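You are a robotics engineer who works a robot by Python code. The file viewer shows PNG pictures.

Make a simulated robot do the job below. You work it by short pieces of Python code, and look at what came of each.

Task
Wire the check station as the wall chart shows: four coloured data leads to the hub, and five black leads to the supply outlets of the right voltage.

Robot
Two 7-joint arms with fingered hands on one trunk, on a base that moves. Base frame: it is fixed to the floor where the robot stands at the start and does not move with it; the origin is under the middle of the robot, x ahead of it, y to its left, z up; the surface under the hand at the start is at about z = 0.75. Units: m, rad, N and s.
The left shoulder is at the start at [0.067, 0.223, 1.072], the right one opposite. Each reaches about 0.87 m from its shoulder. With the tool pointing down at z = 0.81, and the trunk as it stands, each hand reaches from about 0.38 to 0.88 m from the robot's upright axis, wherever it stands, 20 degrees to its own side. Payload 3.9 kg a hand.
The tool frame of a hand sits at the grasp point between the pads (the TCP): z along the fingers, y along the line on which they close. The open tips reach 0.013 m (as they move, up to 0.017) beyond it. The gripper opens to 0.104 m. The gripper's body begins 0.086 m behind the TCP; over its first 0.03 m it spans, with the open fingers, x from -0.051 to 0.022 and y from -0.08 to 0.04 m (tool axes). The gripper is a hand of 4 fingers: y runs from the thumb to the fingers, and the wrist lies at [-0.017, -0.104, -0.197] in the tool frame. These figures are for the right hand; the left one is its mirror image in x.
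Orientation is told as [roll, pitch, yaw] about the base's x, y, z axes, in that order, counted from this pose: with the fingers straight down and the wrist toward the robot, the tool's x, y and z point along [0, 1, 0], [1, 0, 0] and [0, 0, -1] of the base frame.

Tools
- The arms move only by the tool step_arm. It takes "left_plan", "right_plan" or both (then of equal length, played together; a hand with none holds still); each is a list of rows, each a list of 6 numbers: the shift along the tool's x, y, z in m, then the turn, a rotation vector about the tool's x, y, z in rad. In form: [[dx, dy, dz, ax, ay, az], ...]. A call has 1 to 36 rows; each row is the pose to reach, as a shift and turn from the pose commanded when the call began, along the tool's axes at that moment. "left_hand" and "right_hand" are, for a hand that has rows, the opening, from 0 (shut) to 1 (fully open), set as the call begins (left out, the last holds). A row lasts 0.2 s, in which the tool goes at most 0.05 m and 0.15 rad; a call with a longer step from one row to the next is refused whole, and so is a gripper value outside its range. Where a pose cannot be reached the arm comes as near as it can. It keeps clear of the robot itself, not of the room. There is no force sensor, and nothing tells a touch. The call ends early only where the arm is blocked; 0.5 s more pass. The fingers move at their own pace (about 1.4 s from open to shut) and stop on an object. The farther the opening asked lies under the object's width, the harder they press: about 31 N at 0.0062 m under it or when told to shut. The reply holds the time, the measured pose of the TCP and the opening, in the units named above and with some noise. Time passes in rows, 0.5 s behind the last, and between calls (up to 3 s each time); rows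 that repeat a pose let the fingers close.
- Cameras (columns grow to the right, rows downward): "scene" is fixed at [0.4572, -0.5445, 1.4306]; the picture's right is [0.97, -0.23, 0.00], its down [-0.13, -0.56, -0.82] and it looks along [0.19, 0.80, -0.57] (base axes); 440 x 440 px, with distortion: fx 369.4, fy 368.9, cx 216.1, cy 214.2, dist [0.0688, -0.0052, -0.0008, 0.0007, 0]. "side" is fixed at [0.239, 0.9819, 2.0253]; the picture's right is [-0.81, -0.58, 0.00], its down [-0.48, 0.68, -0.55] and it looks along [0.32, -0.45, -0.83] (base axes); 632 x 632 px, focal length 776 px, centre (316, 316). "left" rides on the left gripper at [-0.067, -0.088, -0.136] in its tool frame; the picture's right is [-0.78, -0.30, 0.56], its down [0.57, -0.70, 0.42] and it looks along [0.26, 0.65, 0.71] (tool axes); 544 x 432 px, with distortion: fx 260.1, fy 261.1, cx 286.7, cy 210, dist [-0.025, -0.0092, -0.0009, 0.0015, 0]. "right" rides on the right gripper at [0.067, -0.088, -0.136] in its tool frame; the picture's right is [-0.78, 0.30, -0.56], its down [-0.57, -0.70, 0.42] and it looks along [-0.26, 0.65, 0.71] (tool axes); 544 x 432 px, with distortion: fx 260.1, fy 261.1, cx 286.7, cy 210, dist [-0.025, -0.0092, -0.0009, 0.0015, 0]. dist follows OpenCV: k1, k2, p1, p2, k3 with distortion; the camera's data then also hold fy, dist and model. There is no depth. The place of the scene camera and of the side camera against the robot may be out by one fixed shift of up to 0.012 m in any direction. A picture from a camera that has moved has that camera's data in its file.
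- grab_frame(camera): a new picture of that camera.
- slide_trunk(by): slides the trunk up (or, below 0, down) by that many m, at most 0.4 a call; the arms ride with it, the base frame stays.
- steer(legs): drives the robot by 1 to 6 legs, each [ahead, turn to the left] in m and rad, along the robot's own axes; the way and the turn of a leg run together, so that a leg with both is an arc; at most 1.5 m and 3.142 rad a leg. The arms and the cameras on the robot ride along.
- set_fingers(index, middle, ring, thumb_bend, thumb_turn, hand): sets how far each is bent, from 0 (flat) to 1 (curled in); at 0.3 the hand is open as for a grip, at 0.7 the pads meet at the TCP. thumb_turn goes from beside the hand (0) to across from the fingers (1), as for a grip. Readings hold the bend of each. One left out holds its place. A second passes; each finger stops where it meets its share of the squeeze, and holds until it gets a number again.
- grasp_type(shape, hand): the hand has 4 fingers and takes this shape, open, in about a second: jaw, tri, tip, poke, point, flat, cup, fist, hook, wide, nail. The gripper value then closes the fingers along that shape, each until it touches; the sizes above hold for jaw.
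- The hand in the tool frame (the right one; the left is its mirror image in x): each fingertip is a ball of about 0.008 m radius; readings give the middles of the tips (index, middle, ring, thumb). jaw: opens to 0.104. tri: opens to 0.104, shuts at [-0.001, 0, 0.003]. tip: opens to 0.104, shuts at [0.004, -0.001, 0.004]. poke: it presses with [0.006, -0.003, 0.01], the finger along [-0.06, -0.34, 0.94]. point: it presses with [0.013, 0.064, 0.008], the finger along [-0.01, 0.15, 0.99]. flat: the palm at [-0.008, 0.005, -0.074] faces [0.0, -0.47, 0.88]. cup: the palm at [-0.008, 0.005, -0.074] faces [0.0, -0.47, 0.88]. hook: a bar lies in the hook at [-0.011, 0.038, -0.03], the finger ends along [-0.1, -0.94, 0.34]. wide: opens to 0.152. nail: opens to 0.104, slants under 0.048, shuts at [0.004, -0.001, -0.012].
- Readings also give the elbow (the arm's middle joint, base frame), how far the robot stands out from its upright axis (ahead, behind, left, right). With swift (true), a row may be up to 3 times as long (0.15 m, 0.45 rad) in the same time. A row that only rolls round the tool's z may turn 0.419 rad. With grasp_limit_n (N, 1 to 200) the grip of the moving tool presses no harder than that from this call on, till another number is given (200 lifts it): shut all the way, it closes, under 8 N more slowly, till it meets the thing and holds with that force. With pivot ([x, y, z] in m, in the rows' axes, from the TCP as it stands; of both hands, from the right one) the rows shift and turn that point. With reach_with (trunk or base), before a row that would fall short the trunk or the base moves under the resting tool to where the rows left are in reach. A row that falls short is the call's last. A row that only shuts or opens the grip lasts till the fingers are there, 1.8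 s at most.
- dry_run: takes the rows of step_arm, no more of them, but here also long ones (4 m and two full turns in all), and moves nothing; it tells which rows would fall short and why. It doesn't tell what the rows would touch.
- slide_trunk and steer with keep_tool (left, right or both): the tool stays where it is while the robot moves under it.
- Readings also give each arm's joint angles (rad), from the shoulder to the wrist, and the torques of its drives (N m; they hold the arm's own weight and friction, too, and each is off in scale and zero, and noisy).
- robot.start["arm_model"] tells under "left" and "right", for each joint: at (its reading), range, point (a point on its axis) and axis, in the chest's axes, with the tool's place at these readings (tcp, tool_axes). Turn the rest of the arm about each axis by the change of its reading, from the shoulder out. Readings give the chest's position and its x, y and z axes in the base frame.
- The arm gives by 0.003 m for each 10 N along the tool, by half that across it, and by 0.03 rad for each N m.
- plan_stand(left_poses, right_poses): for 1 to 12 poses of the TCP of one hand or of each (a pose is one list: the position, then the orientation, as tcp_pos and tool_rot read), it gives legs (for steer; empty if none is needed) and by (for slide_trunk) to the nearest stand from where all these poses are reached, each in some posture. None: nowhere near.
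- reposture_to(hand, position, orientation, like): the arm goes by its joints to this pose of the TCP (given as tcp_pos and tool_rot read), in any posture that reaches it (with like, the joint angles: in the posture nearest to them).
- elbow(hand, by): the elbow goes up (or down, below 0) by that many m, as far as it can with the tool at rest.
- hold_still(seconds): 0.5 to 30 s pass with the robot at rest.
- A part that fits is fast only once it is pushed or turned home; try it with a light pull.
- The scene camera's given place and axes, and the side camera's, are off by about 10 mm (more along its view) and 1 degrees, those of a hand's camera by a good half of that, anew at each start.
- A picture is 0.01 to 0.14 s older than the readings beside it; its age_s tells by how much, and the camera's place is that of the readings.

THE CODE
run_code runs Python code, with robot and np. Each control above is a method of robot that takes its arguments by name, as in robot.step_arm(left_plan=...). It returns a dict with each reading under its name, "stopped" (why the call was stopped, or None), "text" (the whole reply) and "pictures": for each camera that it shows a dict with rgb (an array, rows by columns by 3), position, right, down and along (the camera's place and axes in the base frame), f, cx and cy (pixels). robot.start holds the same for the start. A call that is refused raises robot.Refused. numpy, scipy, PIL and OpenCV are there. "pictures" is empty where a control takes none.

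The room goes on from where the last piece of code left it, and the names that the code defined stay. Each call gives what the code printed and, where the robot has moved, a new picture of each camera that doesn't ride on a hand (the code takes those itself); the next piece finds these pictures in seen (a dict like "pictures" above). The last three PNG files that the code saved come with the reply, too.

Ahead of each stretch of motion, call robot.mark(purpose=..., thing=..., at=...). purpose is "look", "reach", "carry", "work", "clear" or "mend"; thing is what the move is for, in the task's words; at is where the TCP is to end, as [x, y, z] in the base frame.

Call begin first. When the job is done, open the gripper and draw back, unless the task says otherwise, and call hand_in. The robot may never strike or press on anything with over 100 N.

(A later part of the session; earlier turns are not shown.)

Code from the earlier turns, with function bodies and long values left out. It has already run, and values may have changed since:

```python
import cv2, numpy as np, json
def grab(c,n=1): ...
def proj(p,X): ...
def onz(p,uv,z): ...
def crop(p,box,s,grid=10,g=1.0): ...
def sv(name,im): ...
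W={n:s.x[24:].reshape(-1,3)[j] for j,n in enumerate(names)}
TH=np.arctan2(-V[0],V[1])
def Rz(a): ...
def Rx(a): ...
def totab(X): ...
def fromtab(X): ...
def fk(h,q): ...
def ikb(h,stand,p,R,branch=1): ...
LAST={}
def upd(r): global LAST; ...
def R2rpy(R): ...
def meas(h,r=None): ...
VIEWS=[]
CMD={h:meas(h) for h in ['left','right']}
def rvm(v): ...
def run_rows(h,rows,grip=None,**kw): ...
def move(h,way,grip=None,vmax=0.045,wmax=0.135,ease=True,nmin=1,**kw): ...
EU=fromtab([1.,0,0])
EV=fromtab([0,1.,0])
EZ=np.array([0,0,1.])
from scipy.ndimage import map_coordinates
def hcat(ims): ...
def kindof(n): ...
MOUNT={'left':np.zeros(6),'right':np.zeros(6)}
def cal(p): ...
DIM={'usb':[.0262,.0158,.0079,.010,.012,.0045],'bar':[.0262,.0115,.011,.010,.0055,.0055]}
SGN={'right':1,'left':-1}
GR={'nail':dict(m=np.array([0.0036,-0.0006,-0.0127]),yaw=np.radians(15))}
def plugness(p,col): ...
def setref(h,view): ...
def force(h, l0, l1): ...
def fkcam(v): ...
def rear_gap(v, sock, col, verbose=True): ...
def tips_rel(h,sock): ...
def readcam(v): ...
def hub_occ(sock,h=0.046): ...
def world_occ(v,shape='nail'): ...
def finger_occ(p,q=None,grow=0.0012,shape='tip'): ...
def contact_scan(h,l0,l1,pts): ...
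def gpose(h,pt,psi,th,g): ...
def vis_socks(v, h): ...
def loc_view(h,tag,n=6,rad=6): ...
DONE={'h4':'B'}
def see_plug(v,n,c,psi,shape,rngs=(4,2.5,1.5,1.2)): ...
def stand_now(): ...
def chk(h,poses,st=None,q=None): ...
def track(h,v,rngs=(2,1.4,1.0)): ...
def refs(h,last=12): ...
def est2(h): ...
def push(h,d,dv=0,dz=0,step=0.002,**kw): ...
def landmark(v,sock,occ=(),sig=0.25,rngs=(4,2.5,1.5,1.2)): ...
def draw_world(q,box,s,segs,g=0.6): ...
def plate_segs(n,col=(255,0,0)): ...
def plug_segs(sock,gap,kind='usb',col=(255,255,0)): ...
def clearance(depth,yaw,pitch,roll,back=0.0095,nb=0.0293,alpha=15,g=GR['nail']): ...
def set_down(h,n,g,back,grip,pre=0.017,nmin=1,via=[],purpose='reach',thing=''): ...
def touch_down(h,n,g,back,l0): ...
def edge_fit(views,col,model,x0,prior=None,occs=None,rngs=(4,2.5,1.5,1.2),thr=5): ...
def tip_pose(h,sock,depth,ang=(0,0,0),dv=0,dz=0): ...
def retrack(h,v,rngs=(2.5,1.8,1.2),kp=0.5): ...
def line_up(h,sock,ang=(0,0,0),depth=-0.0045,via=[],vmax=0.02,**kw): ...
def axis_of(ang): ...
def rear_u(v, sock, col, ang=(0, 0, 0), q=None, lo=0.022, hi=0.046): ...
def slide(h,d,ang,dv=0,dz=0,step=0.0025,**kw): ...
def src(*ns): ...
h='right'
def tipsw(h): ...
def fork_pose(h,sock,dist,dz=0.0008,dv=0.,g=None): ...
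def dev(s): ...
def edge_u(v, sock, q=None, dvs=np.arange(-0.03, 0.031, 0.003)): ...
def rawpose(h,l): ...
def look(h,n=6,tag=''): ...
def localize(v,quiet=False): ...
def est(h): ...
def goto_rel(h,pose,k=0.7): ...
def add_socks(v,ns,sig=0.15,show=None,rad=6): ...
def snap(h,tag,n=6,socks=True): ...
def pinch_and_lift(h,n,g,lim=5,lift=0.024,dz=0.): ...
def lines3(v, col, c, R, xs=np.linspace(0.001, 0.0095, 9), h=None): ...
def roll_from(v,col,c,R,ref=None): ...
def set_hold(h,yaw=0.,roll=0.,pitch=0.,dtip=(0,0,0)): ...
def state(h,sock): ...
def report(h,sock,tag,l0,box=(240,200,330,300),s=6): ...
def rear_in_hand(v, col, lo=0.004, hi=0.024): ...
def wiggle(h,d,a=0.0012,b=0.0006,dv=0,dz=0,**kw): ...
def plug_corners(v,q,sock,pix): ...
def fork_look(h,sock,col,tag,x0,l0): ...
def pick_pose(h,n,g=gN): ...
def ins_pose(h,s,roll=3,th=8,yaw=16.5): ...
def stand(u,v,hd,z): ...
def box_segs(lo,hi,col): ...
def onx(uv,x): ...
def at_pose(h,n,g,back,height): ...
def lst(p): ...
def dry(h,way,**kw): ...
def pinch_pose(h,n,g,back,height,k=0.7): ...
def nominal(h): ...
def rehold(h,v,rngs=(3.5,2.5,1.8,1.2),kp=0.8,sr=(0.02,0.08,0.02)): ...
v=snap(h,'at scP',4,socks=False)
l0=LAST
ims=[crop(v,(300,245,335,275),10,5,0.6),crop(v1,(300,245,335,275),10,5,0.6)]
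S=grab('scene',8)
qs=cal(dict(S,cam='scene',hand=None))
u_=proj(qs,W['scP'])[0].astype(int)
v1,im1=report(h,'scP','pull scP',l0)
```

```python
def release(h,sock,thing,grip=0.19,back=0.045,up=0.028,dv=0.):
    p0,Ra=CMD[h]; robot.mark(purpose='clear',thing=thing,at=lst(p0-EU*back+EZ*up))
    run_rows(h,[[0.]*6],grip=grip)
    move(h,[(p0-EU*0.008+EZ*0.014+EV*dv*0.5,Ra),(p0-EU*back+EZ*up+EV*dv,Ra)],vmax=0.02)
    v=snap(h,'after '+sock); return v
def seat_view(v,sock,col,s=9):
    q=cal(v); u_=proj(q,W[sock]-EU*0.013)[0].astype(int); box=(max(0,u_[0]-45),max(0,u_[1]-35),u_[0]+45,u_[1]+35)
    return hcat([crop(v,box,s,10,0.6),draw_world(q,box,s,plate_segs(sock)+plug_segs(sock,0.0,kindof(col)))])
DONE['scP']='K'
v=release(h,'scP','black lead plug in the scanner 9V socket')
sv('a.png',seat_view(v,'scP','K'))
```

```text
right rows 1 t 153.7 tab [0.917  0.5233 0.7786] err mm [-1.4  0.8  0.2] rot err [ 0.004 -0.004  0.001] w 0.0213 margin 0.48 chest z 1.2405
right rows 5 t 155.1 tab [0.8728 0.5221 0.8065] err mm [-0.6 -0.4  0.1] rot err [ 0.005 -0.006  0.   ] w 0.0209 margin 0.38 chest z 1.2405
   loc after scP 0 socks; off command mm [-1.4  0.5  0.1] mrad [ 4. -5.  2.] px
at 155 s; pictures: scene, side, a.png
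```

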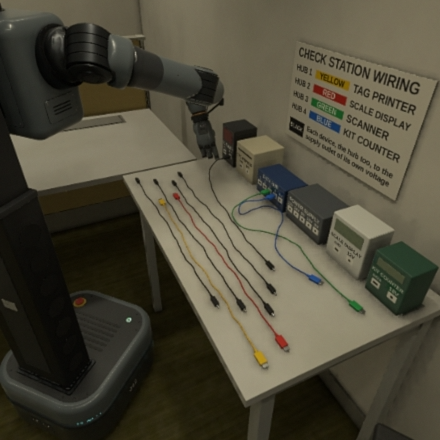

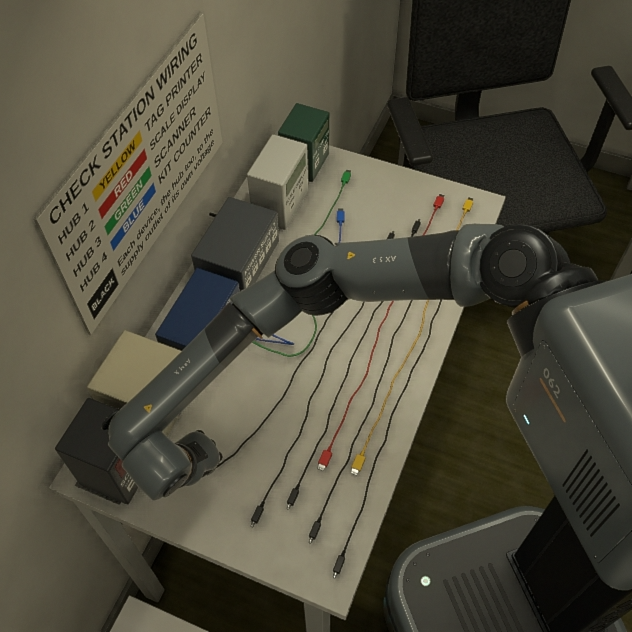

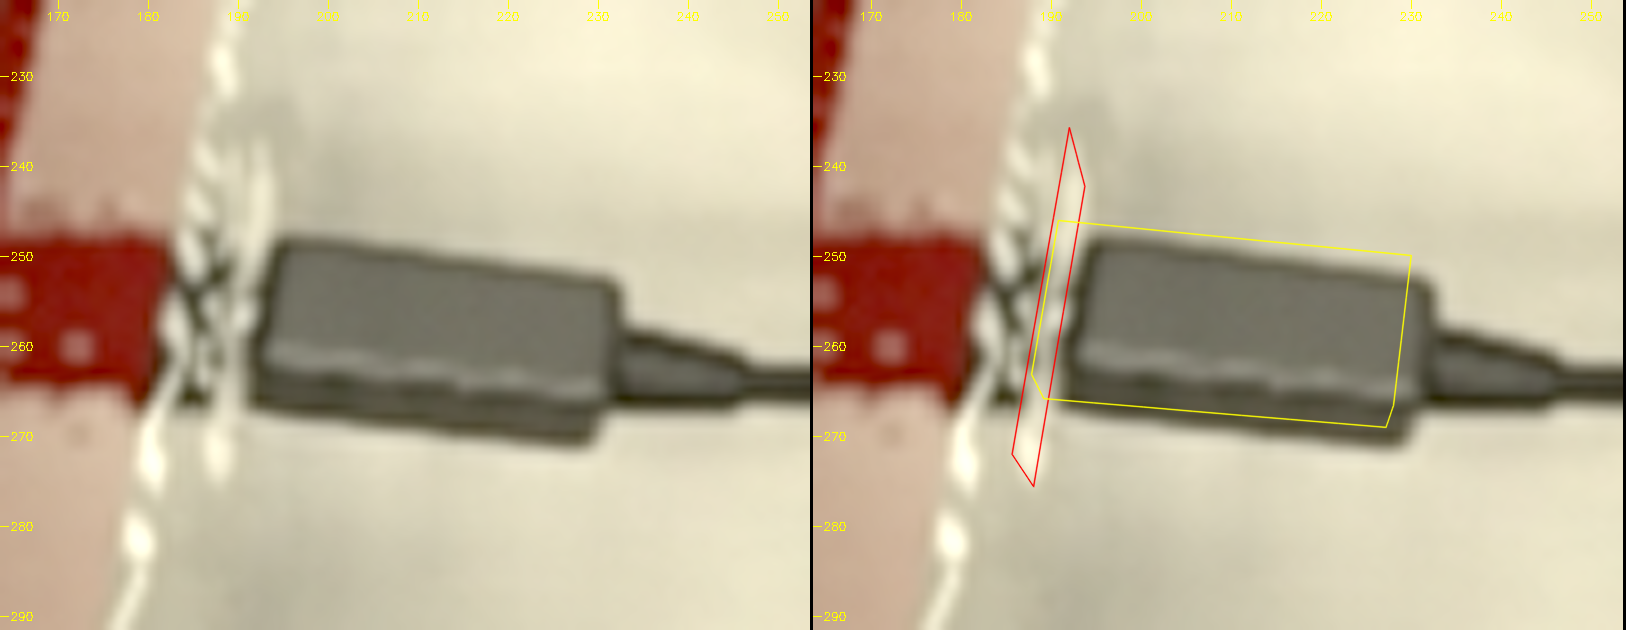

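```python
GR['forkb']=dict(GR['fork'],roll=np.radians(0),yaw=np.radians(24),th=np.radians(30))
gf=GR['forkb']
P2=goto_rel(h,fork_pose(h,'scP',0.0405,0.001,0.0005,g=gf),0.6); print(chk(h,[P2]))
robot.mark(purpose='work',thing='black lead plug: press home in the scanner 9V socket',at=lst(P2[0]+EU*0.008))
move(h,[(P2[0]+EZ*0.016-EU*0.004,P2[1]),P2],grip=0.15,vmax=0.015)
run_rows(h,[[0.]*6],grip=0.035,grasp_limit_n=20); l0=LAST
def fork_look(h,sock,col,tag,l0):
    v=snap(h,tag,4,socks=False); print('   F',force(h,l0,LAST),np.round((tipsw(h)-totab(W[sock]))*1e3,1).tolist())
    bx=(215,215,325,295) if h=='right' else (248,215,358,295)
    return v,crop(v,bx,5,10,0.6)
v,i0=fork_look(h,'scP','K','fork scP',l0); ims=[i0]
for d in (0.007,0.005):
    push(h,d,step=0.003); v,i1=fork_look(h,'scP','K','fork scP',l0); ims.append(i1)
sv('a.png',hcat(ims))
```

```text
[0.56]
right rows 5 t 156.5 tab [0.9029 0.5254 0.7792] err mm [-0.7  2.   0.9] rot err [0.002 0.002 0.001] w 0.0142 margin 0.41 chest z 1.2405
right rows 1 t 157.8 tab [0.9025 0.5238 0.7789] err mm [-1.2  0.4  0.6] rot err [0.004 0.002 0.003] w 0.0029 margin 0.41 chest z 1.2406
   loc fork scP 0 socks; off command mm [-1.8  0.6  0.9] mrad [4. 2. 4.] px 
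   F [0. 0. 0.] [[-42.0, -7.2, 3.1], [-42.6, 11.2, 3.6]]
right rows 3 t 158.9 tab [0.9059 0.5236 0.7796] err mm [-4.7  0.3  1.3] rot err [0.001 0.005 0.004] w 0.0044 margin 0.42 chest z 1.2414
   loc fork scP 0 socks; off command mm [-4.5  0.5  1.4] mrad [2. 4. 3.] px 
   F [-6.8 -0.5  0.6] [[-35.9, -8.1, 1.2], [-36.4, 11.6, 4.4]]
right rows 2 t 160.0 tab [0.9075 0.5254 0.7792] err mm [-8.2  2.1  0.9] rot err [0.002 0.005 0.001] w 0.0062 margin 0.42 chest z 1.2402
   loc fork scP 0 socks; off command mm [-8.8  1.1  0.8] mrad [1. 5. 1.] px 
   F [-15.5  -1.8   1.9] [[-36.7, -9.4, 1.3], [-36.3, 13.1, 2.3]]
at 160 s; pictures: scene, side, a.png
```

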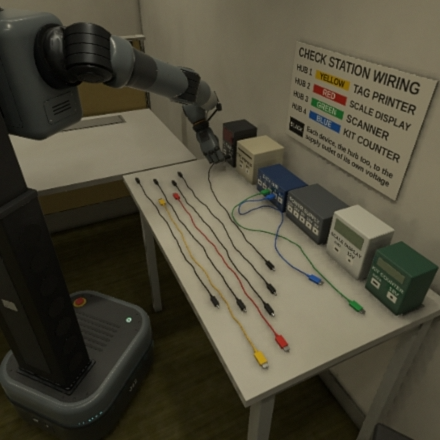

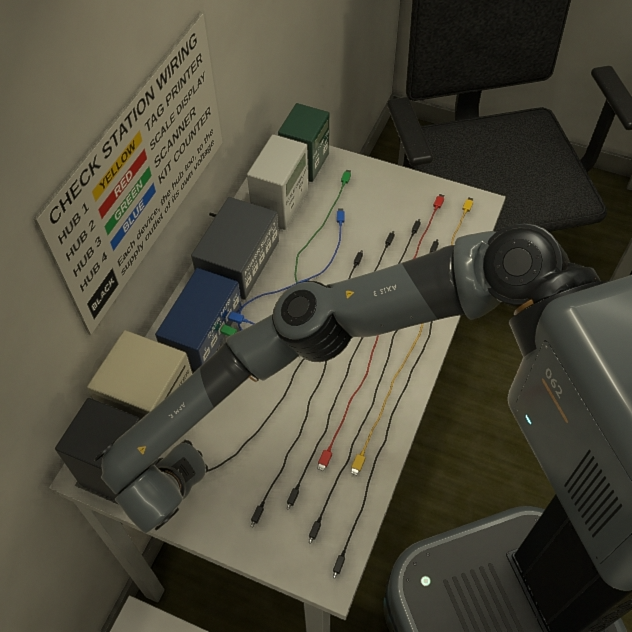

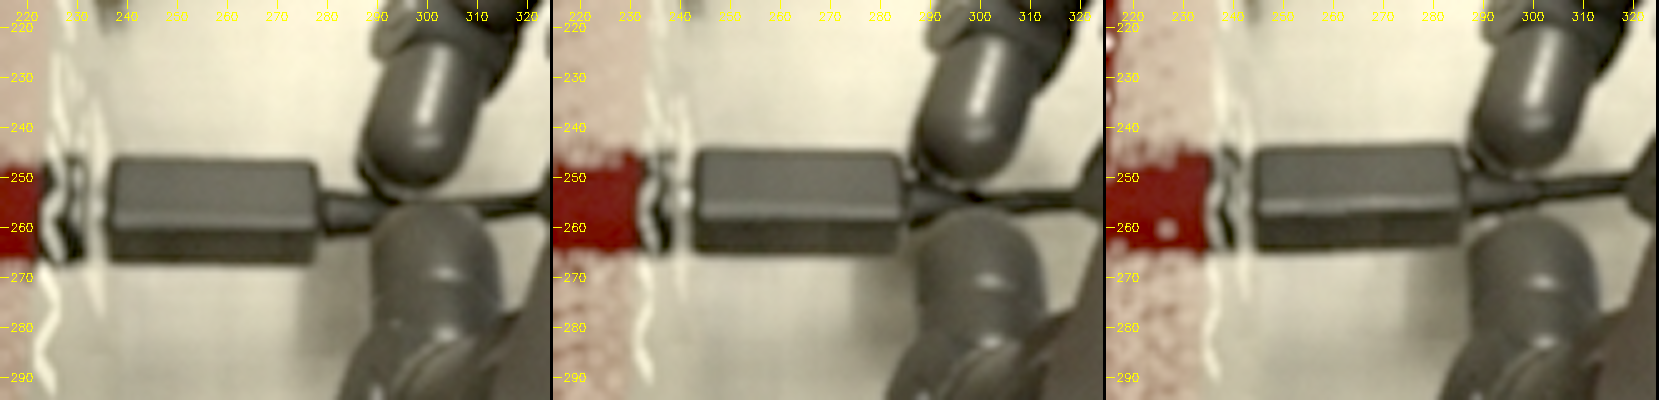

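```python
push(h,0.002,dv=0.0005,step=0.002); v,i1=fork_look(h,'scP','K','fork scP',l0)
def gap_profile(v,sock,col,roll=0.,ys=(-0.003,0,0.003)):
    q=cal(v); dm=DIM[kindof(col)]; gs=np.arange(-0.006,0.034,0.0002); Rp=Rz(TH)@Rx(np.radians(roll)); I=v['flt'].mean(2); P=0
    for y in ys: P=P+map_coordinates(I,proj(q,W[sock]+Rp[:,1]*y+Rp[:,2]*dm[2]/2-EU*gs[:,None]).T[::-1],order=3)
    return gs,P/len(ys)
for x in VIEWS[-5:]:
    gs,P=gap_profile(x,'scP','K',14); d=np.gradient(P); i=np.argmin(np.where((gs>-0.002)&(gs<0.008),d,0)); j=np.argmax(np.where((gs>-0.006)&(gs<gs[i]-0.0005),d,-9)); k=np.argmax(np.where(gs>0.024,d,-9))
    print(x['tag'],'front %.1f mirror %.1f rear %.1f'%(gs[i]*1e3,gs[j]*1e3,gs[k]*1e3))
sv('a.png',hcat([crop(x,(222,238,258,274),12,5,0.8) for x in VIEWS[-4:]]))
```

```text
right rows 2 t 160.8 tab [0.9078 0.5261 0.7808] err mm [-9.8  2.2  2.5] rot err [ 0.003  0.005 -0.001] w 0.0041 margin 0.42 chest z 1.2401
   loc fork scP 0 socks; off command mm [-10.5   2.1   2.4] mrad [ 2.  5. -1.] px 
   F [-19.1  -2.8   3.6] [[-36.8, -8.7, 1.9], [-36.1, 14.5, 3.9]]
after scP front 1.8 mirror -4.4 rear 28.6
fork scP front 1.8 mirror -0.2 rear 28.6
fork scP front 1.4 mirror -4.4 rear 28.0
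fork scP front 1.6 mirror -3.2 rear 28.2
fork scP front 0.8 mirror -0.6 rear 33.8
at 161 s; pictures: scene, side, a.png
```

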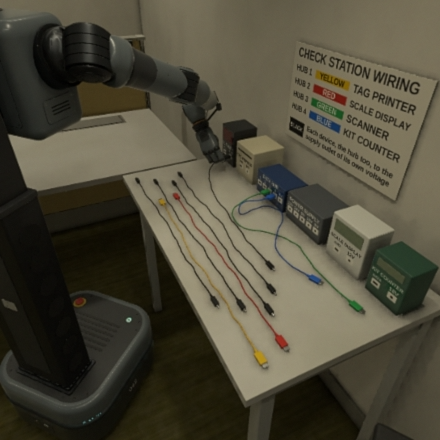

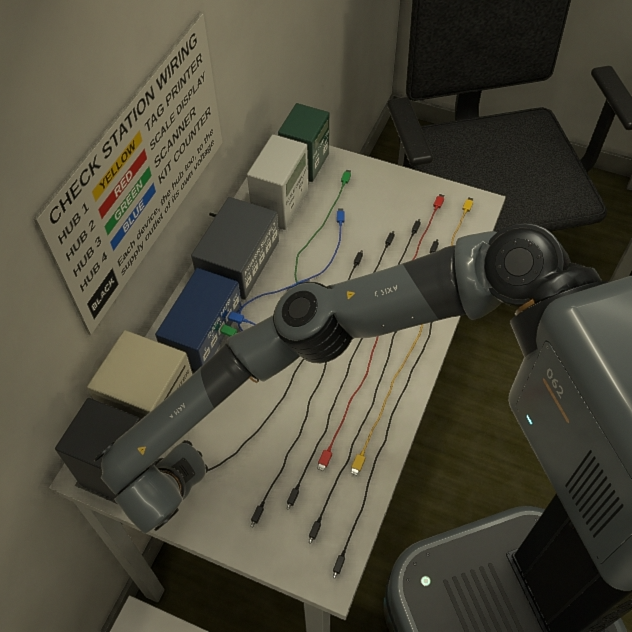

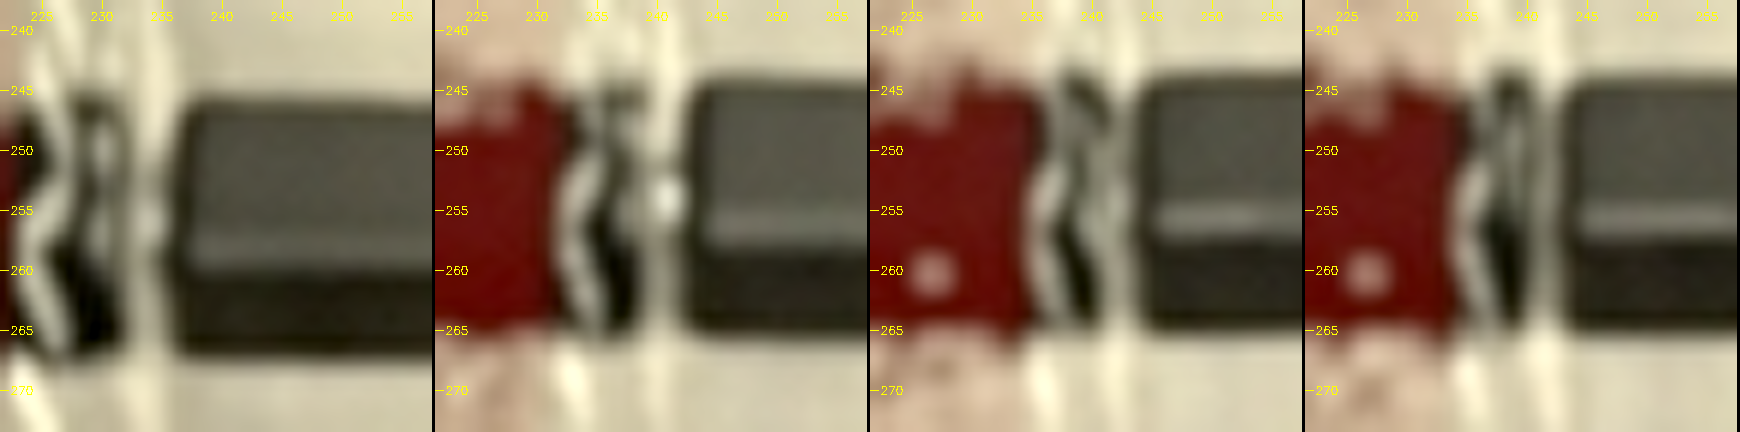

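```python
p0,Ra=CMD[h]; robot.mark(purpose='clear',thing='black lead plug in the scanner 9V socket',at=lst(p0-EU*0.03+EZ*0.03))
move(h,[(p0-EU*0.012-EV*0.001-EZ*0.001,Ra)],vmax=0.008)
move(h,[(p0-EU*0.018+EZ*0.004,Ra),(p0-EU*0.028+EZ*0.035,Ra)],grip=0.2,vmax=0.015)
v=snap(h,'after scP 2')
def gap_of(v,sock,col,roll=0.):
    gs,P=gap_profile(v,sock,col,roll); F=P
    if col!='K':
        q=cal(v); dm=DIM['usb']; I=-plugness(v,col); F=sum(map_coordinates(I,proj(q,W[sock]+EV*y+EZ*dm[2]/2-EU*gs[:,None]).T[::-1],order=3) for y in (-0.0055,-0.0045,0.0045,0.0055))
    else:
        q=cal(v); I=v['flt'].mean(2); Rp=Rz(TH)@Rx(np.radians(roll)); F=sum(map_coordinates(I,proj(q,W[sock]+Rp[:,1]*y+Rp[:,2]*0.0055-EU*gs[:,None]).T[::-1],order=3) for y in -SGN[v['hand']]*np.array([0.003,0.004]))
    d=np.gradient(F); i=np.argmin(np.where((gs>-0.001)&(gs<0.009),d,9e9)); k=np.argmax(np.where(gs>0.024,d,-9e9))
    print('   %s front %.1f rear %.1f'%(sock,gs[i]*1e3,gs[k]*1e3))
gap_of(v,'scP','K',14)
sv('a.png',seat_view(v,'scP','K'))
```

```text
right rows 3 t 161.7 tab [0.9055 0.5239 0.7785] err mm [-0.2  1.   1.2] rot err [ 0.003 -0.002 -0.   ] w 0.0019 margin 0.41 chest z 1.2402
right rows 4 t 163.0 tab [0.8893 0.5253 0.8141] err mm [-0.4  1.4  0.8] rot err [ 0.004 -0.002  0.002] w 0.0213 margin 0.32 chest z 1.2402
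    scD(x) [ 0.5 -0.2] | prD(x) [1.3 1.2] | prP(x) [1.6 1.6]
   loc after scP 2 0 socks; off command mm [-1.3  0.4  0.1] mrad [ 4. -2.  1.] px 
   scP front 1.8 rear 27.8
at 163 s; pictures: scene, side, a.png
```

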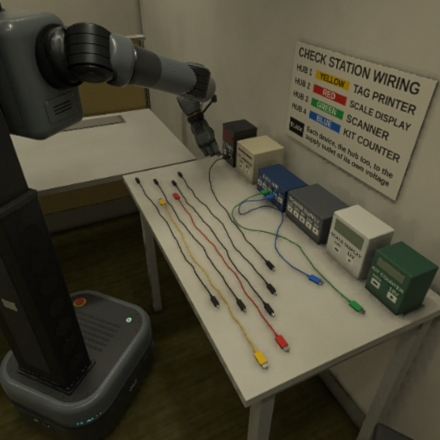

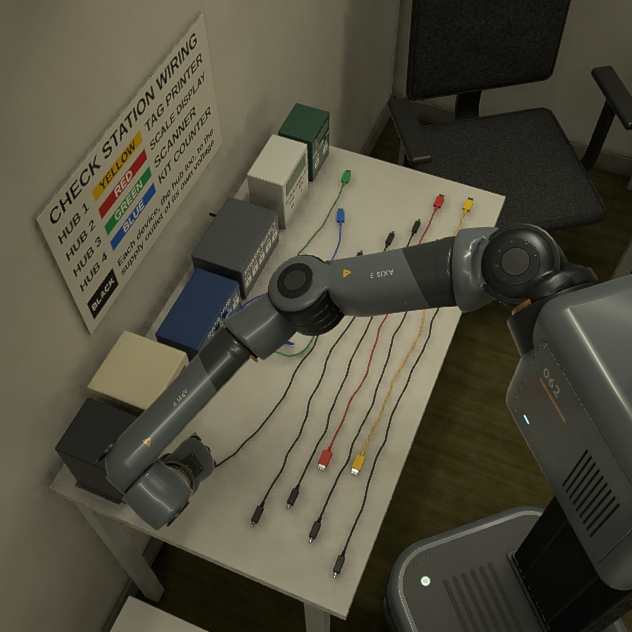

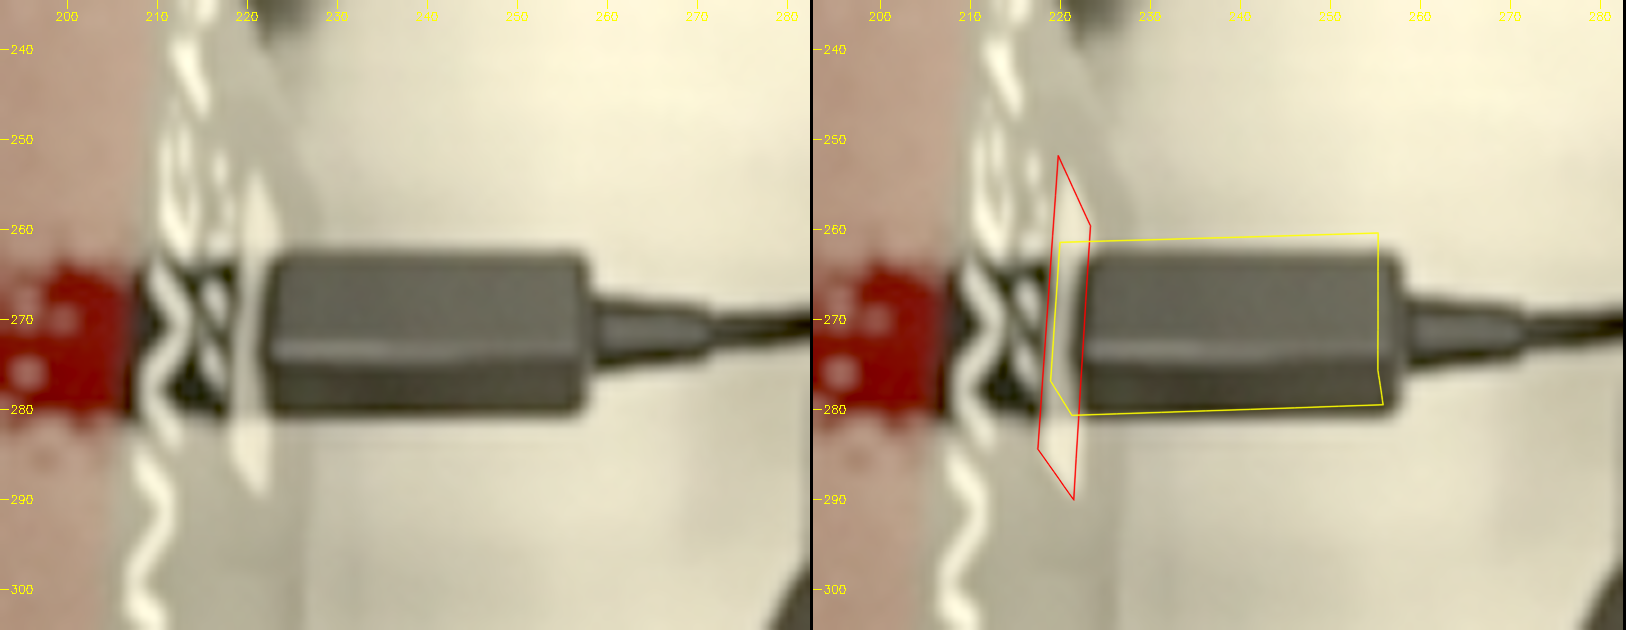

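```python
S=grab('scene',8); D_=grab('side',8); qs=cal(dict(S,cam='scene',hand=None)); qd=cal(dict(D_,cam='side',hand=None))
sv('a.png',crop(S,(200,200,380,380),10,10,0.8))
gU=dict(GR['nail'],th=np.radians(12),yaw=np.radians(16)); GR['usb']=gU
def pk(h,u,v_,yaw,g): return gpose(h,fromtab([u,v_,0.757]),TH+np.radians(yaw),g['th'],g)
JL=[('Br',pk('left',.85,-.11,-63,gU)),('Gr',pk('left',.875,-.245,-85,gU)),('K1r',pk('left',.79,-.05,-90,GR['bar'])),('K2r',pk('left',.726,-.11,-90,GR['bar'])),
    ('kcD',ins_pose('left','kcD',3,12,16)),('scD',ins_pose('left','scD',3,12,16)),('p5',ins_pose('left','p5',-5,15,18)),('kcP',ins_pose('left','kcP',-5,15,18))]
print([j[0] for j in JL]); res_=[]
for uu in (0.24,0.28):
    for vv in (-0.12,-0.08,-0.04):
        for hd in (-25,-35,-45):
            for z in (1.12,1.17,1.22):
                m=[ikb('left',stand(uu,vv,hd,z),*j[1])[0] for j in JL]; res_.append((min(m),uu,vv,hd,z,m))
res_.sort(reverse=True)
for r_ in res_[:14]: print('%.2f %5.2f %3d %.2f'%r_[1:5],' '.join('%5.2f'%x for x in r_[5]))
print(LAST['text'])
```

```text
['Br', 'Gr', 'K1r', 'K2r', 'kcD', 'scD', 'p5', 'kcP']
0.28 -0.04 -35 1.12  0.62  0.66  0.21  0.22  0.22  0.72  0.47  0.29
0.24 -0.08 -35 1.12  0.59  0.62  0.24  0.20  0.25  0.32  0.50  0.30
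0.24 -0.04 -45 1.12  0.60  0.61  0.23  0.16  0.26  0.63  0.51  0.34
0.28 -0.12 -25 1.12  0.57  0.60  0.19  0.15  0.27  0.37  0.50  0.35
0.28 -0.08 -35 1.12  0.57  0.59  0.17  0.12  0.28  0.68  0.49  0.35
0.24 -0.04 -45 1.17  0.54  0.56  0.11  0.13  0.31  0.44  0.59  0.24
0.28 -0.04 -45 1.12  0.52  0.59  0.12  0.09  0.28  0.69  0.50  0.36
0.24 -0.08 -45 1.12  0.55  0.55  0.18  0.09  0.30  0.23  0.54  0.38
0.28 -0.08 -35 1.17  0.51  0.54  0.04  0.11  0.32  0.53  0.56  0.40
0.28 -0.04 -45 1.17  0.52  0.54  0.04  0.13  0.32  0.75  0.58  0.41
0.28 -0.12 -35 1.12  0.48  0.53  0.13  0.03  0.31  0.37  0.51  0.39
0.28 -0.12 -25 1.17  0.51  0.55  0.06  0.08  0.31  0.01  0.57  0.32
0.28 -0.08 -45 1.12  0.44  0.53  0.08  0.01  0.31  0.68  0.54  0.39
0.28 -0.04 -25 1.22  0.61  0.65  0.10  0.26 -1.00  0.56  0.59 -1.00
clock: 163.0
left_tcp_pos: [-0.0229, 0.9912, 1.1742]
left_tool_rot: [0.001, 0.0, 0.958]
left_width: 0.1037
left_shape: jaw
left_bend: [0.3, 0.3, 0.3, 0.3, 0.98]
left_fingertips: [[-0.0119, 0.0588, 0.0025], [0.011, 0.0599, 0.0042], [0.035, 0.06, -0.0003], [0.0002, -0.0607, 0.0021]]
left_joint angles: [-0.12, 0.937, 0.909, 2.318, 1.285, -1.89, 0.199]
left_joint torques: [3.13, 14.52, 7.86, 2.18, -0.3, 0.58, 0.05]
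left_elbow: [-0.1976, 0.73, 1.0871]
right_tcp_pos: [0.7485, 0.7117, 0.8141]
right_tool_rot: [0.484, 0.206, -1.713]
right_width: 0.0213
right_shape: nail
right_bend: [0.72, 0.93, 0.95, 0.5, 1.0]
right_fingertips: [[0.0089, 0.0165, -0.012], [-0.0114, -0.0027, -0.0466], [-0.0299, -0.007, -0.0543], [-0.0004, -0.0193, -0.0133]]
right_joint angles: [1.019, 0.693, -1.237, 0.932, -2.164, 1.689, 0.215]
right_joint torques: [18.5, 5.27, 6.35, 0.8, 0.19, 0.61, -0.06]
right_elbow: [0.6243, 0.4832, 1.1426]
right joints allow a turn about the tool's z of: [3.142, -2.443]
trunk travel left (down, up): [-0.695, 0.245]
robot x, y, heading: [0.1531, 0.4068, 0.955]
stands out: [0.676, 0.244, 0.541, 0.405]
chest position: [0.1531, 0.4108, 1.2402]
chest axes: [[0.5746, 0.8184, -0.0002], [-0.8184, 0.5746, -0.0001], [0.0, 0.0002, 1.0]]
at 163 s; pictures: a.png
```

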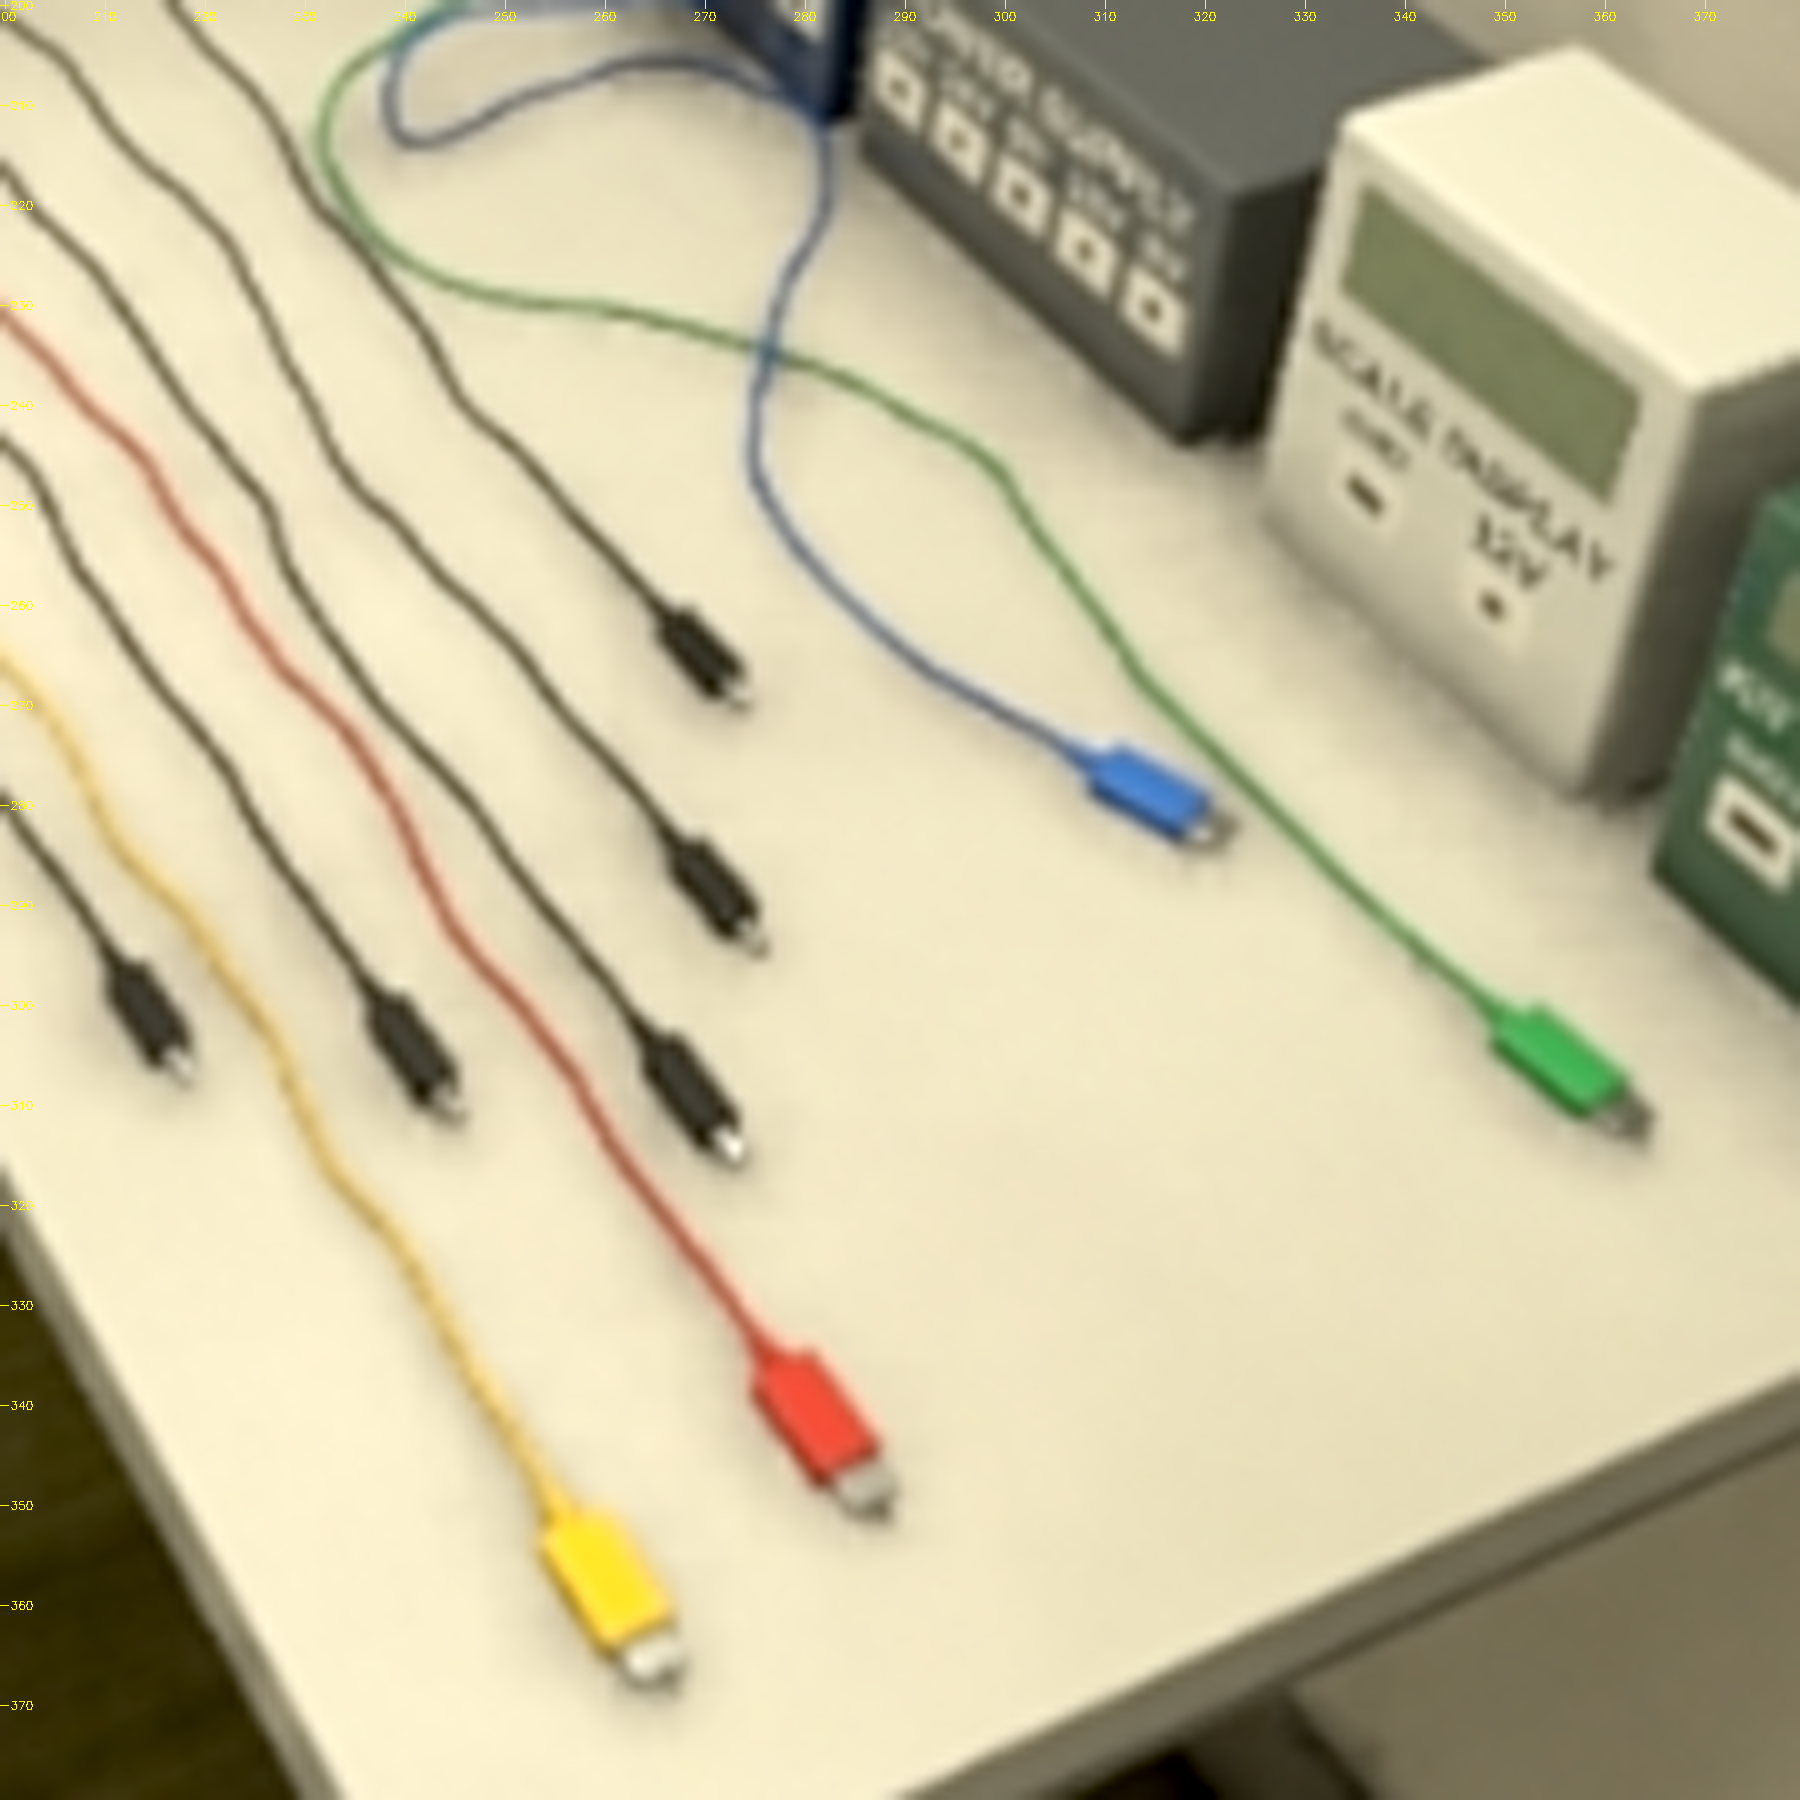

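```python
vc=cal(VIEWS[54])
for z in (0.75,0.85,0.95): print('bench',z,np.round([totab(x) for x in onz(vc,[(436,30),(478,100),(543,150),(543,118)],z)],2)[:,:2].tolist())
print('chair arm',np.round([totab(x) for x in onz(qd,[(425,160),(390,100),(600,68)],0.68)],2).tolist(),'seat',np.round([totab(x) for x in onz(qd,[(603,213),(540,228),(545,110)],0.48)],2).tolist())
print('legs',np.round([totab(x) for x in onz(qs,[(158,311)],0.0)],2).tolist(),np.round([totab(x) for x in onz(qs,[(250,405),(275,397)],0.72)],2).tolist())
for z in (1.06,1.12,1.18):
    print(z,' '.join('%5.2f'%ikb('left',stand(0.26,-0.07,-35,z),*j[1])[0] for j in JL),'|',' '.join('%5.2f'%ikb('left',stand(0.26,-0.07,-35,z),*j[1],branch=2)[0] for j in JL))
st=stand_now()
def rob_pose(h,x,y,z,yaw,th=8,st=None):
    st=stand_now() if st is None else st; g=dict(GR['nail'],th=np.radians(th)); p=np.r_[st[:2],st[3]]+Rz(st[2])@[x,y,z]; return gpose(h,p,st[2]+np.radians(yaw),g['th'],g)
for x,y,z in ((0.42,-0.2,-0.15),(0.45,-0.1,-0.2),(0.38,-0.3,-0.25),(0.3,-0.36,-0.3),(0.4,-0.25,-0.3)):
    out=[]
    for yaw in (-20,10,40,70):
        P=rob_pose('right',x,y,z,yaw); m,q_=ikb('right',st,*P); out.append('%d:%.2f'%(yaw,m))
    print(x,y,z,out)
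```

```text
bench 0.75 [[0.24, -1.2], [0.29, -0.48], [-0.04, -0.46], [-0.57, -1.11]]
bench 0.85 [[0.68, -0.2], [0.69, 0.06], [0.57, 0.07], [0.39, -0.16]]
bench 0.95 [[1.11, 0.81], [1.09, 0.6], [1.19, 0.6], [1.35, 0.78]]
chair arm [[0.75, -0.44, 0.68], [0.9, -0.6, 0.68], [0.43, -0.93, 0.68]] seat [[0.3, -0.63, 0.48], [0.44, -0.52, 0.48], [0.53, -0.96, 0.48]]
legs [[0.59, 0.57, 0.0]] [[0.55, -0.33, 0.72], [0.6, -0.34, 0.72]]
1.06  0.55  0.69  0.14  0.06  0.20  0.71  0.40  0.27 |  0.29  0.49  0.12  0.10  0.09  0.66  0.08  0.11
1.12  0.60  0.62  0.21  0.17  0.25  0.60  0.49  0.33 |  0.40  0.53  0.25  0.23  0.14  0.78  0.12  0.18
1.18  0.53  0.56  0.07  0.12  0.21  0.37  0.58 -1.00 |  0.49  0.61  0.41  0.39  0.22  0.78  0.17  0.11
0.42 -0.2 -0.15 ['-20:0.21', '10:0.26', '40:0.20', '70:0.04']
0.45 -0.1 -0.2 ['-20:0.29', '10:0.37', '40:0.46', '70:0.28']
0.38 -0.3 -0.25 ['-20:0.27', '10:0.22', '40:0.02', '70:-1.00']
0.3 -0.36 -0.3 ['-20:0.22', '10:0.02', '40:-1.00', '70:-1.00']
0.4 -0.25 -0.3 ['-20:0.36', '10:0.39', '40:0.17', '70:0.04']
at 163 s; pictures: none, as the robot has not moved
```

```python
P=rob_pose('right',0.40,-0.28,-0.25,5); print(chk('right',[P]))
robot.mark(purpose='clear',thing='right hand out of the way for the drive',at=lst(P[0]))
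move('right',[(CMD['right'][0]+EZ*0.07-EU*0.05,CMD['right'][1]),P])
def legs_to(u,v_,hd):
    x,y,a=LAST['robot x, y, heading']; B=stand(u,v_,hd,0); d=np.linalg.solve(np.array([[-np.cos(a),np.cos(B[2])],[-np.sin(a),np.sin(B[2])]]),B[:2]-[x,y])
    return [[float(-d[0]),0.],[0.,float(B[2]-a)],[float(d[1]),0.]]
legs=legs_to(0.26,-0.07,-35); print(legs)
robot.mark(purpose='reach',thing='blue data lead, right plug',at=lst(fromtab([0.85,-0.11,0.76])))
r=upd(robot.steer(legs=legs)); print(r['stopped'],r['clock'],r['robot x, y, heading'],np.round(totab(np.r_[r['robot x, y, heading'][:2],0]),3),np.degrees(r['robot x, y, heading'][2]-TH))
for hh in ('left','right'): CMD[hh]=meas(hh); print(hh,np.round(totab(CMD[hh][0]),3))
```

```text
[0.31]
right rows 11 t 165.7 tab [0.7243 0.421  0.9769] err mm [-1.5 -0.4 -0.4] rot err [ 0.003 -0.003 -0.001] w 0.0213 margin 0.16 chest z 1.2409
[[-0.3521367450952581, 0.0], [0.0, -1.3392428841965713], [0.34449729913617055, 0.0]]
None 173.2 [0.2678, -0.0043, -0.38] [ 0.26  -0.064  0.   ] -34.756900642573704
left [0.837 0.118 1.175]
right [ 0.422 -0.519  0.979]
at 173 s; pictures: scene, side
```

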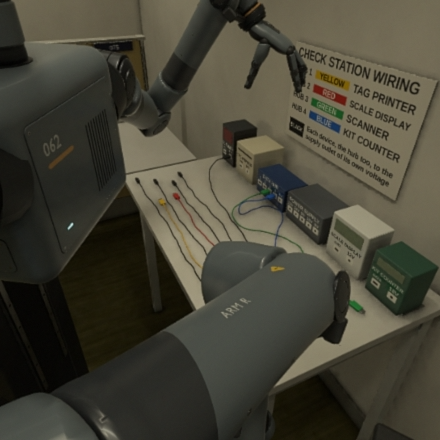

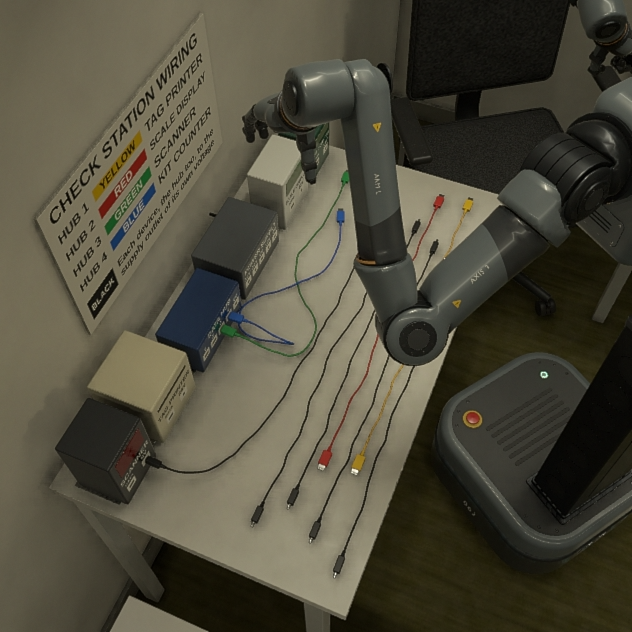

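```python
h='left'; vL=look(h,6,'standB'); sv('a.png',crop(vL,(0,0,544,432),3,20,0.7))
print(np.round(MOUNT['left']*1e3,1),np.round(MOUNT['right']*1e3,1))
st=stand_now(); qa=np.array(LAST['left_joint angles'])
def sweep(h,qa,qb,st):
    out=[]
    for t in np.linspace(0,1,11):
        p,R,ax,pt=fk(h,qa+(qb-qa)*t); w=lambda x: totab(np.r_[st[:2],st[3]]+Rz(st[2])@x)
        out.append(np.r_[w(p),w(pt[6]),w(pt[3]),totab(Rz(st[2])@R[:,2])])
    return np.array(out)
s2=st.copy(); s2[3]=1.12
Pt=gpose(h,fromtab([0.76,-0.06,0.93]),TH-np.radians(63),np.radians(12),gU); m,qb=ikb(h,s2,*Pt); print(m,np.round(qb,2))
print(np.round(sweep(h,qa,qb,s2),2))
```

```text
[  4.7   0.5   8.7 -10.3  -8.1  -7.6] [-1.4 -1.1 -5.3  2.8  0.9  9.3]
0.11496867624323803 [ 1.56  1.69 -1.57  2.4  -2.    1.65 -0.67]
[[ 0.84  0.12  1.05  0.79  0.17  1.21  0.58  0.29  0.97  0.   -0.   -1.  ]
 [ 0.91  0.04  1.12  0.8   0.1   1.24  0.62  0.27  0.98  0.45 -0.01 -0.89]
 [ 0.94 -0.04  1.23  0.79  0.03  1.28  0.65  0.25  1.01  0.83 -0.06 -0.56]
 [ 0.9  -0.13  1.33  0.76 -0.03  1.31  0.68  0.24  1.03  0.98 -0.17 -0.06]
 [ 0.79 -0.21  1.38  0.7  -0.09  1.31  0.7   0.22  1.07  0.82 -0.37  0.43]
 [ 0.67 -0.28  1.36  0.64 -0.13  1.29  0.71  0.21  1.1   0.41 -0.61  0.68]
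 [ 0.57 -0.32  1.27  0.6  -0.16  1.24  0.71  0.21  1.13 -0.08 -0.82  0.57]
 [ 0.54 -0.31  1.13  0.59 -0.16  1.18  0.71  0.21  1.16 -0.41 -0.9   0.15]
 [ 0.58 -0.26  1.    0.61 -0.14  1.12  0.7   0.21  1.19 -0.45 -0.81 -0.39]
 [ 0.67 -0.17  0.93  0.64 -0.11  1.08  0.69  0.22  1.21 -0.21 -0.54 -0.81]
 [ 0.76 -0.06  0.92  0.68 -0.07  1.06  0.68  0.24  1.22  0.14 -0.16 -0.98]]
at 173 s; pictures: a.png
```

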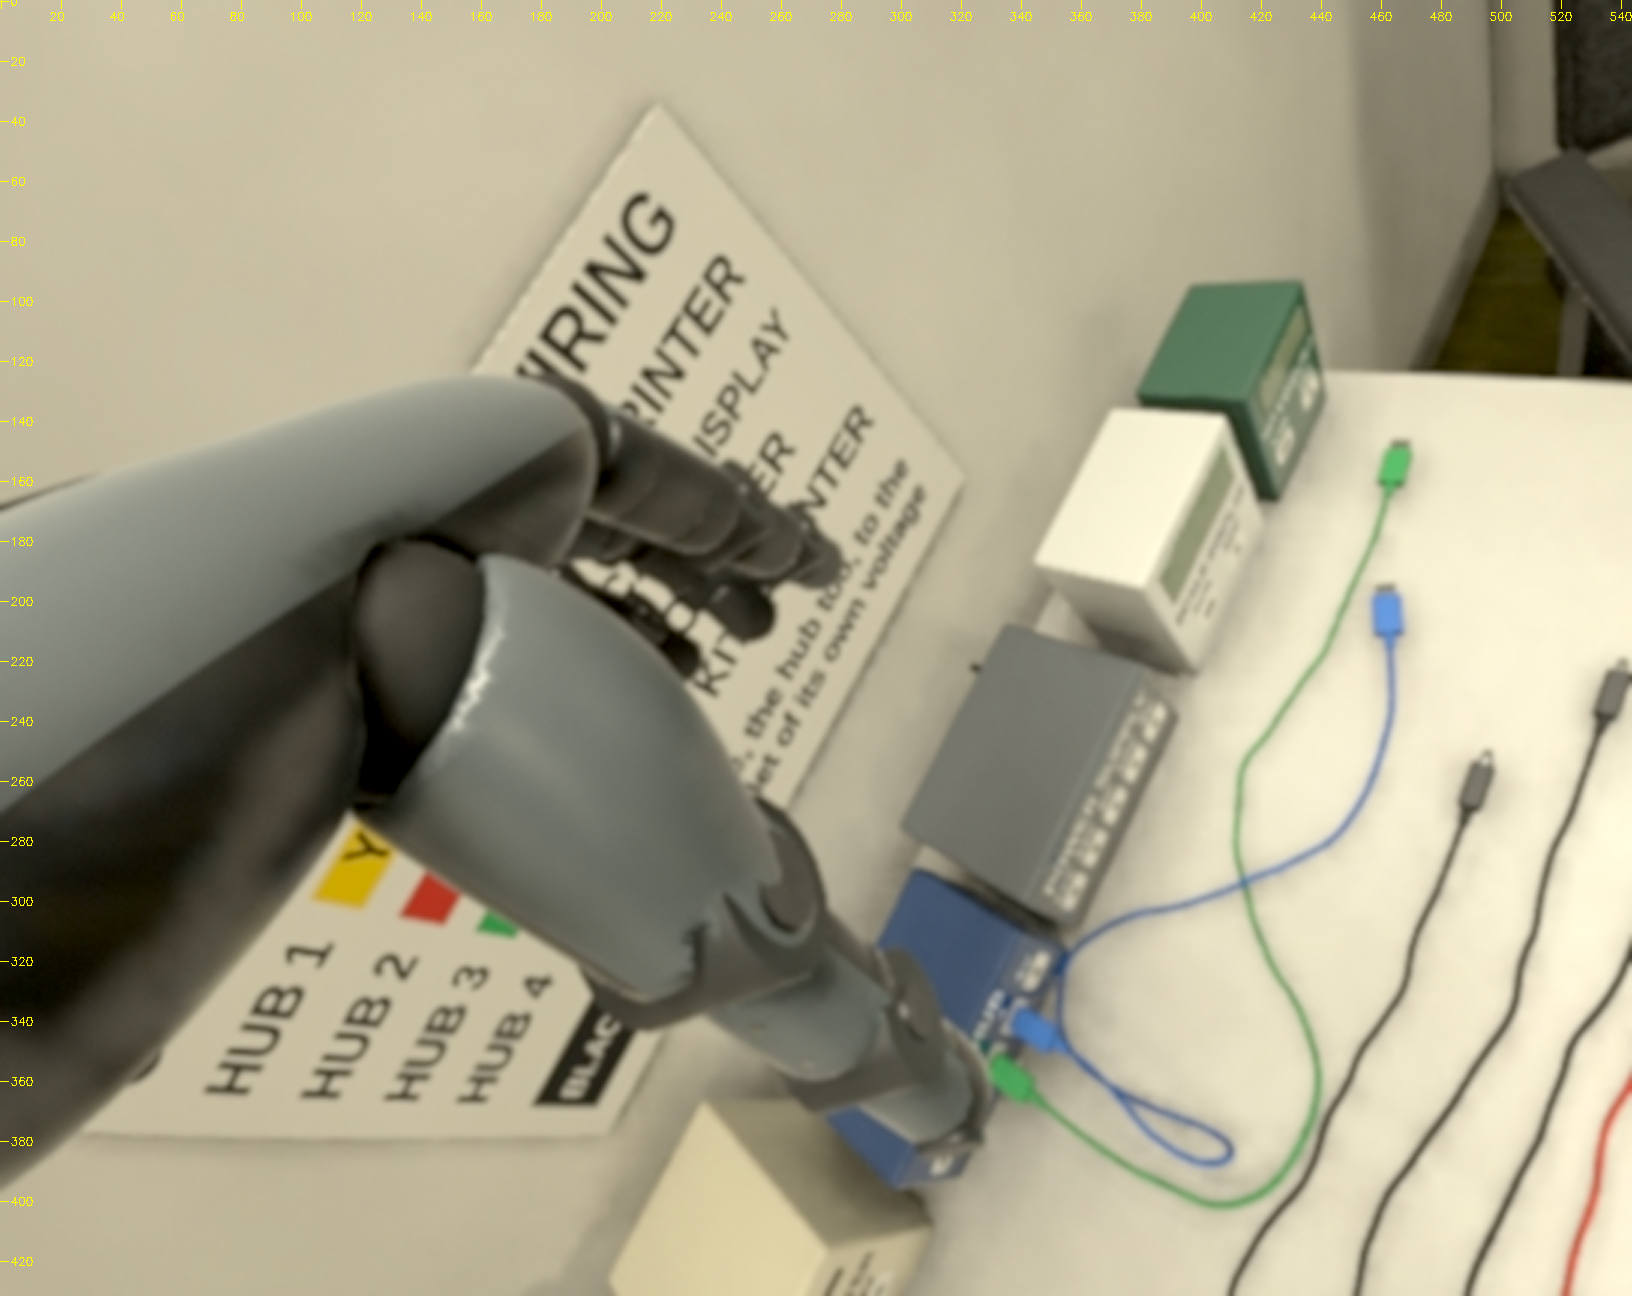

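```python
px=onz(cal(vL),[(462,203),(464,154),(491.5,262)],0.754); print(np.round([totab(x) for x in px],3))
Pt=gpose(h,fromtab([0.80,-0.12,0.90]),TH-np.radians(66),np.radians(12),gU); m,qb=ikb(h,s2,*Pt); print(m,np.round(qb,2))
Pr=(Pt[0]+EZ*0.12,Pt[1])
robot.mark(purpose='reach',thing='blue data lead, right plug',at=lst(Pt[0]))
upd(robot.grasp_type(shape='nail',hand='left'))
try:
    r=upd(robot.reposture_to(hand='left',position=lst(Pr[0]),orientation=lst(R2rpy(Pr[1])),like=lst(qb))); print(r['stopped'],r['clock'],r['left_joint angles'],np.round(totab(meas('left')[0]),3),r['chest position'])
except robot.Refused as e: print('refused',e)
```

```text
[[ 0.845 -0.139  0.754]
 [ 0.878 -0.249  0.754]
 [ 0.768 -0.043  0.754]]
0.3602931589858307 [ 1.63  1.43 -1.72  2.15 -2.03  1.56 -0.67]
None 180.3 [1.588, 1.433, -1.669, 2.159, -2.04, 1.574, -0.674] [ 0.802 -0.117  1.007] [0.2676, -0.003, 1.2414]
at 180 s; pictures: scene, side
```

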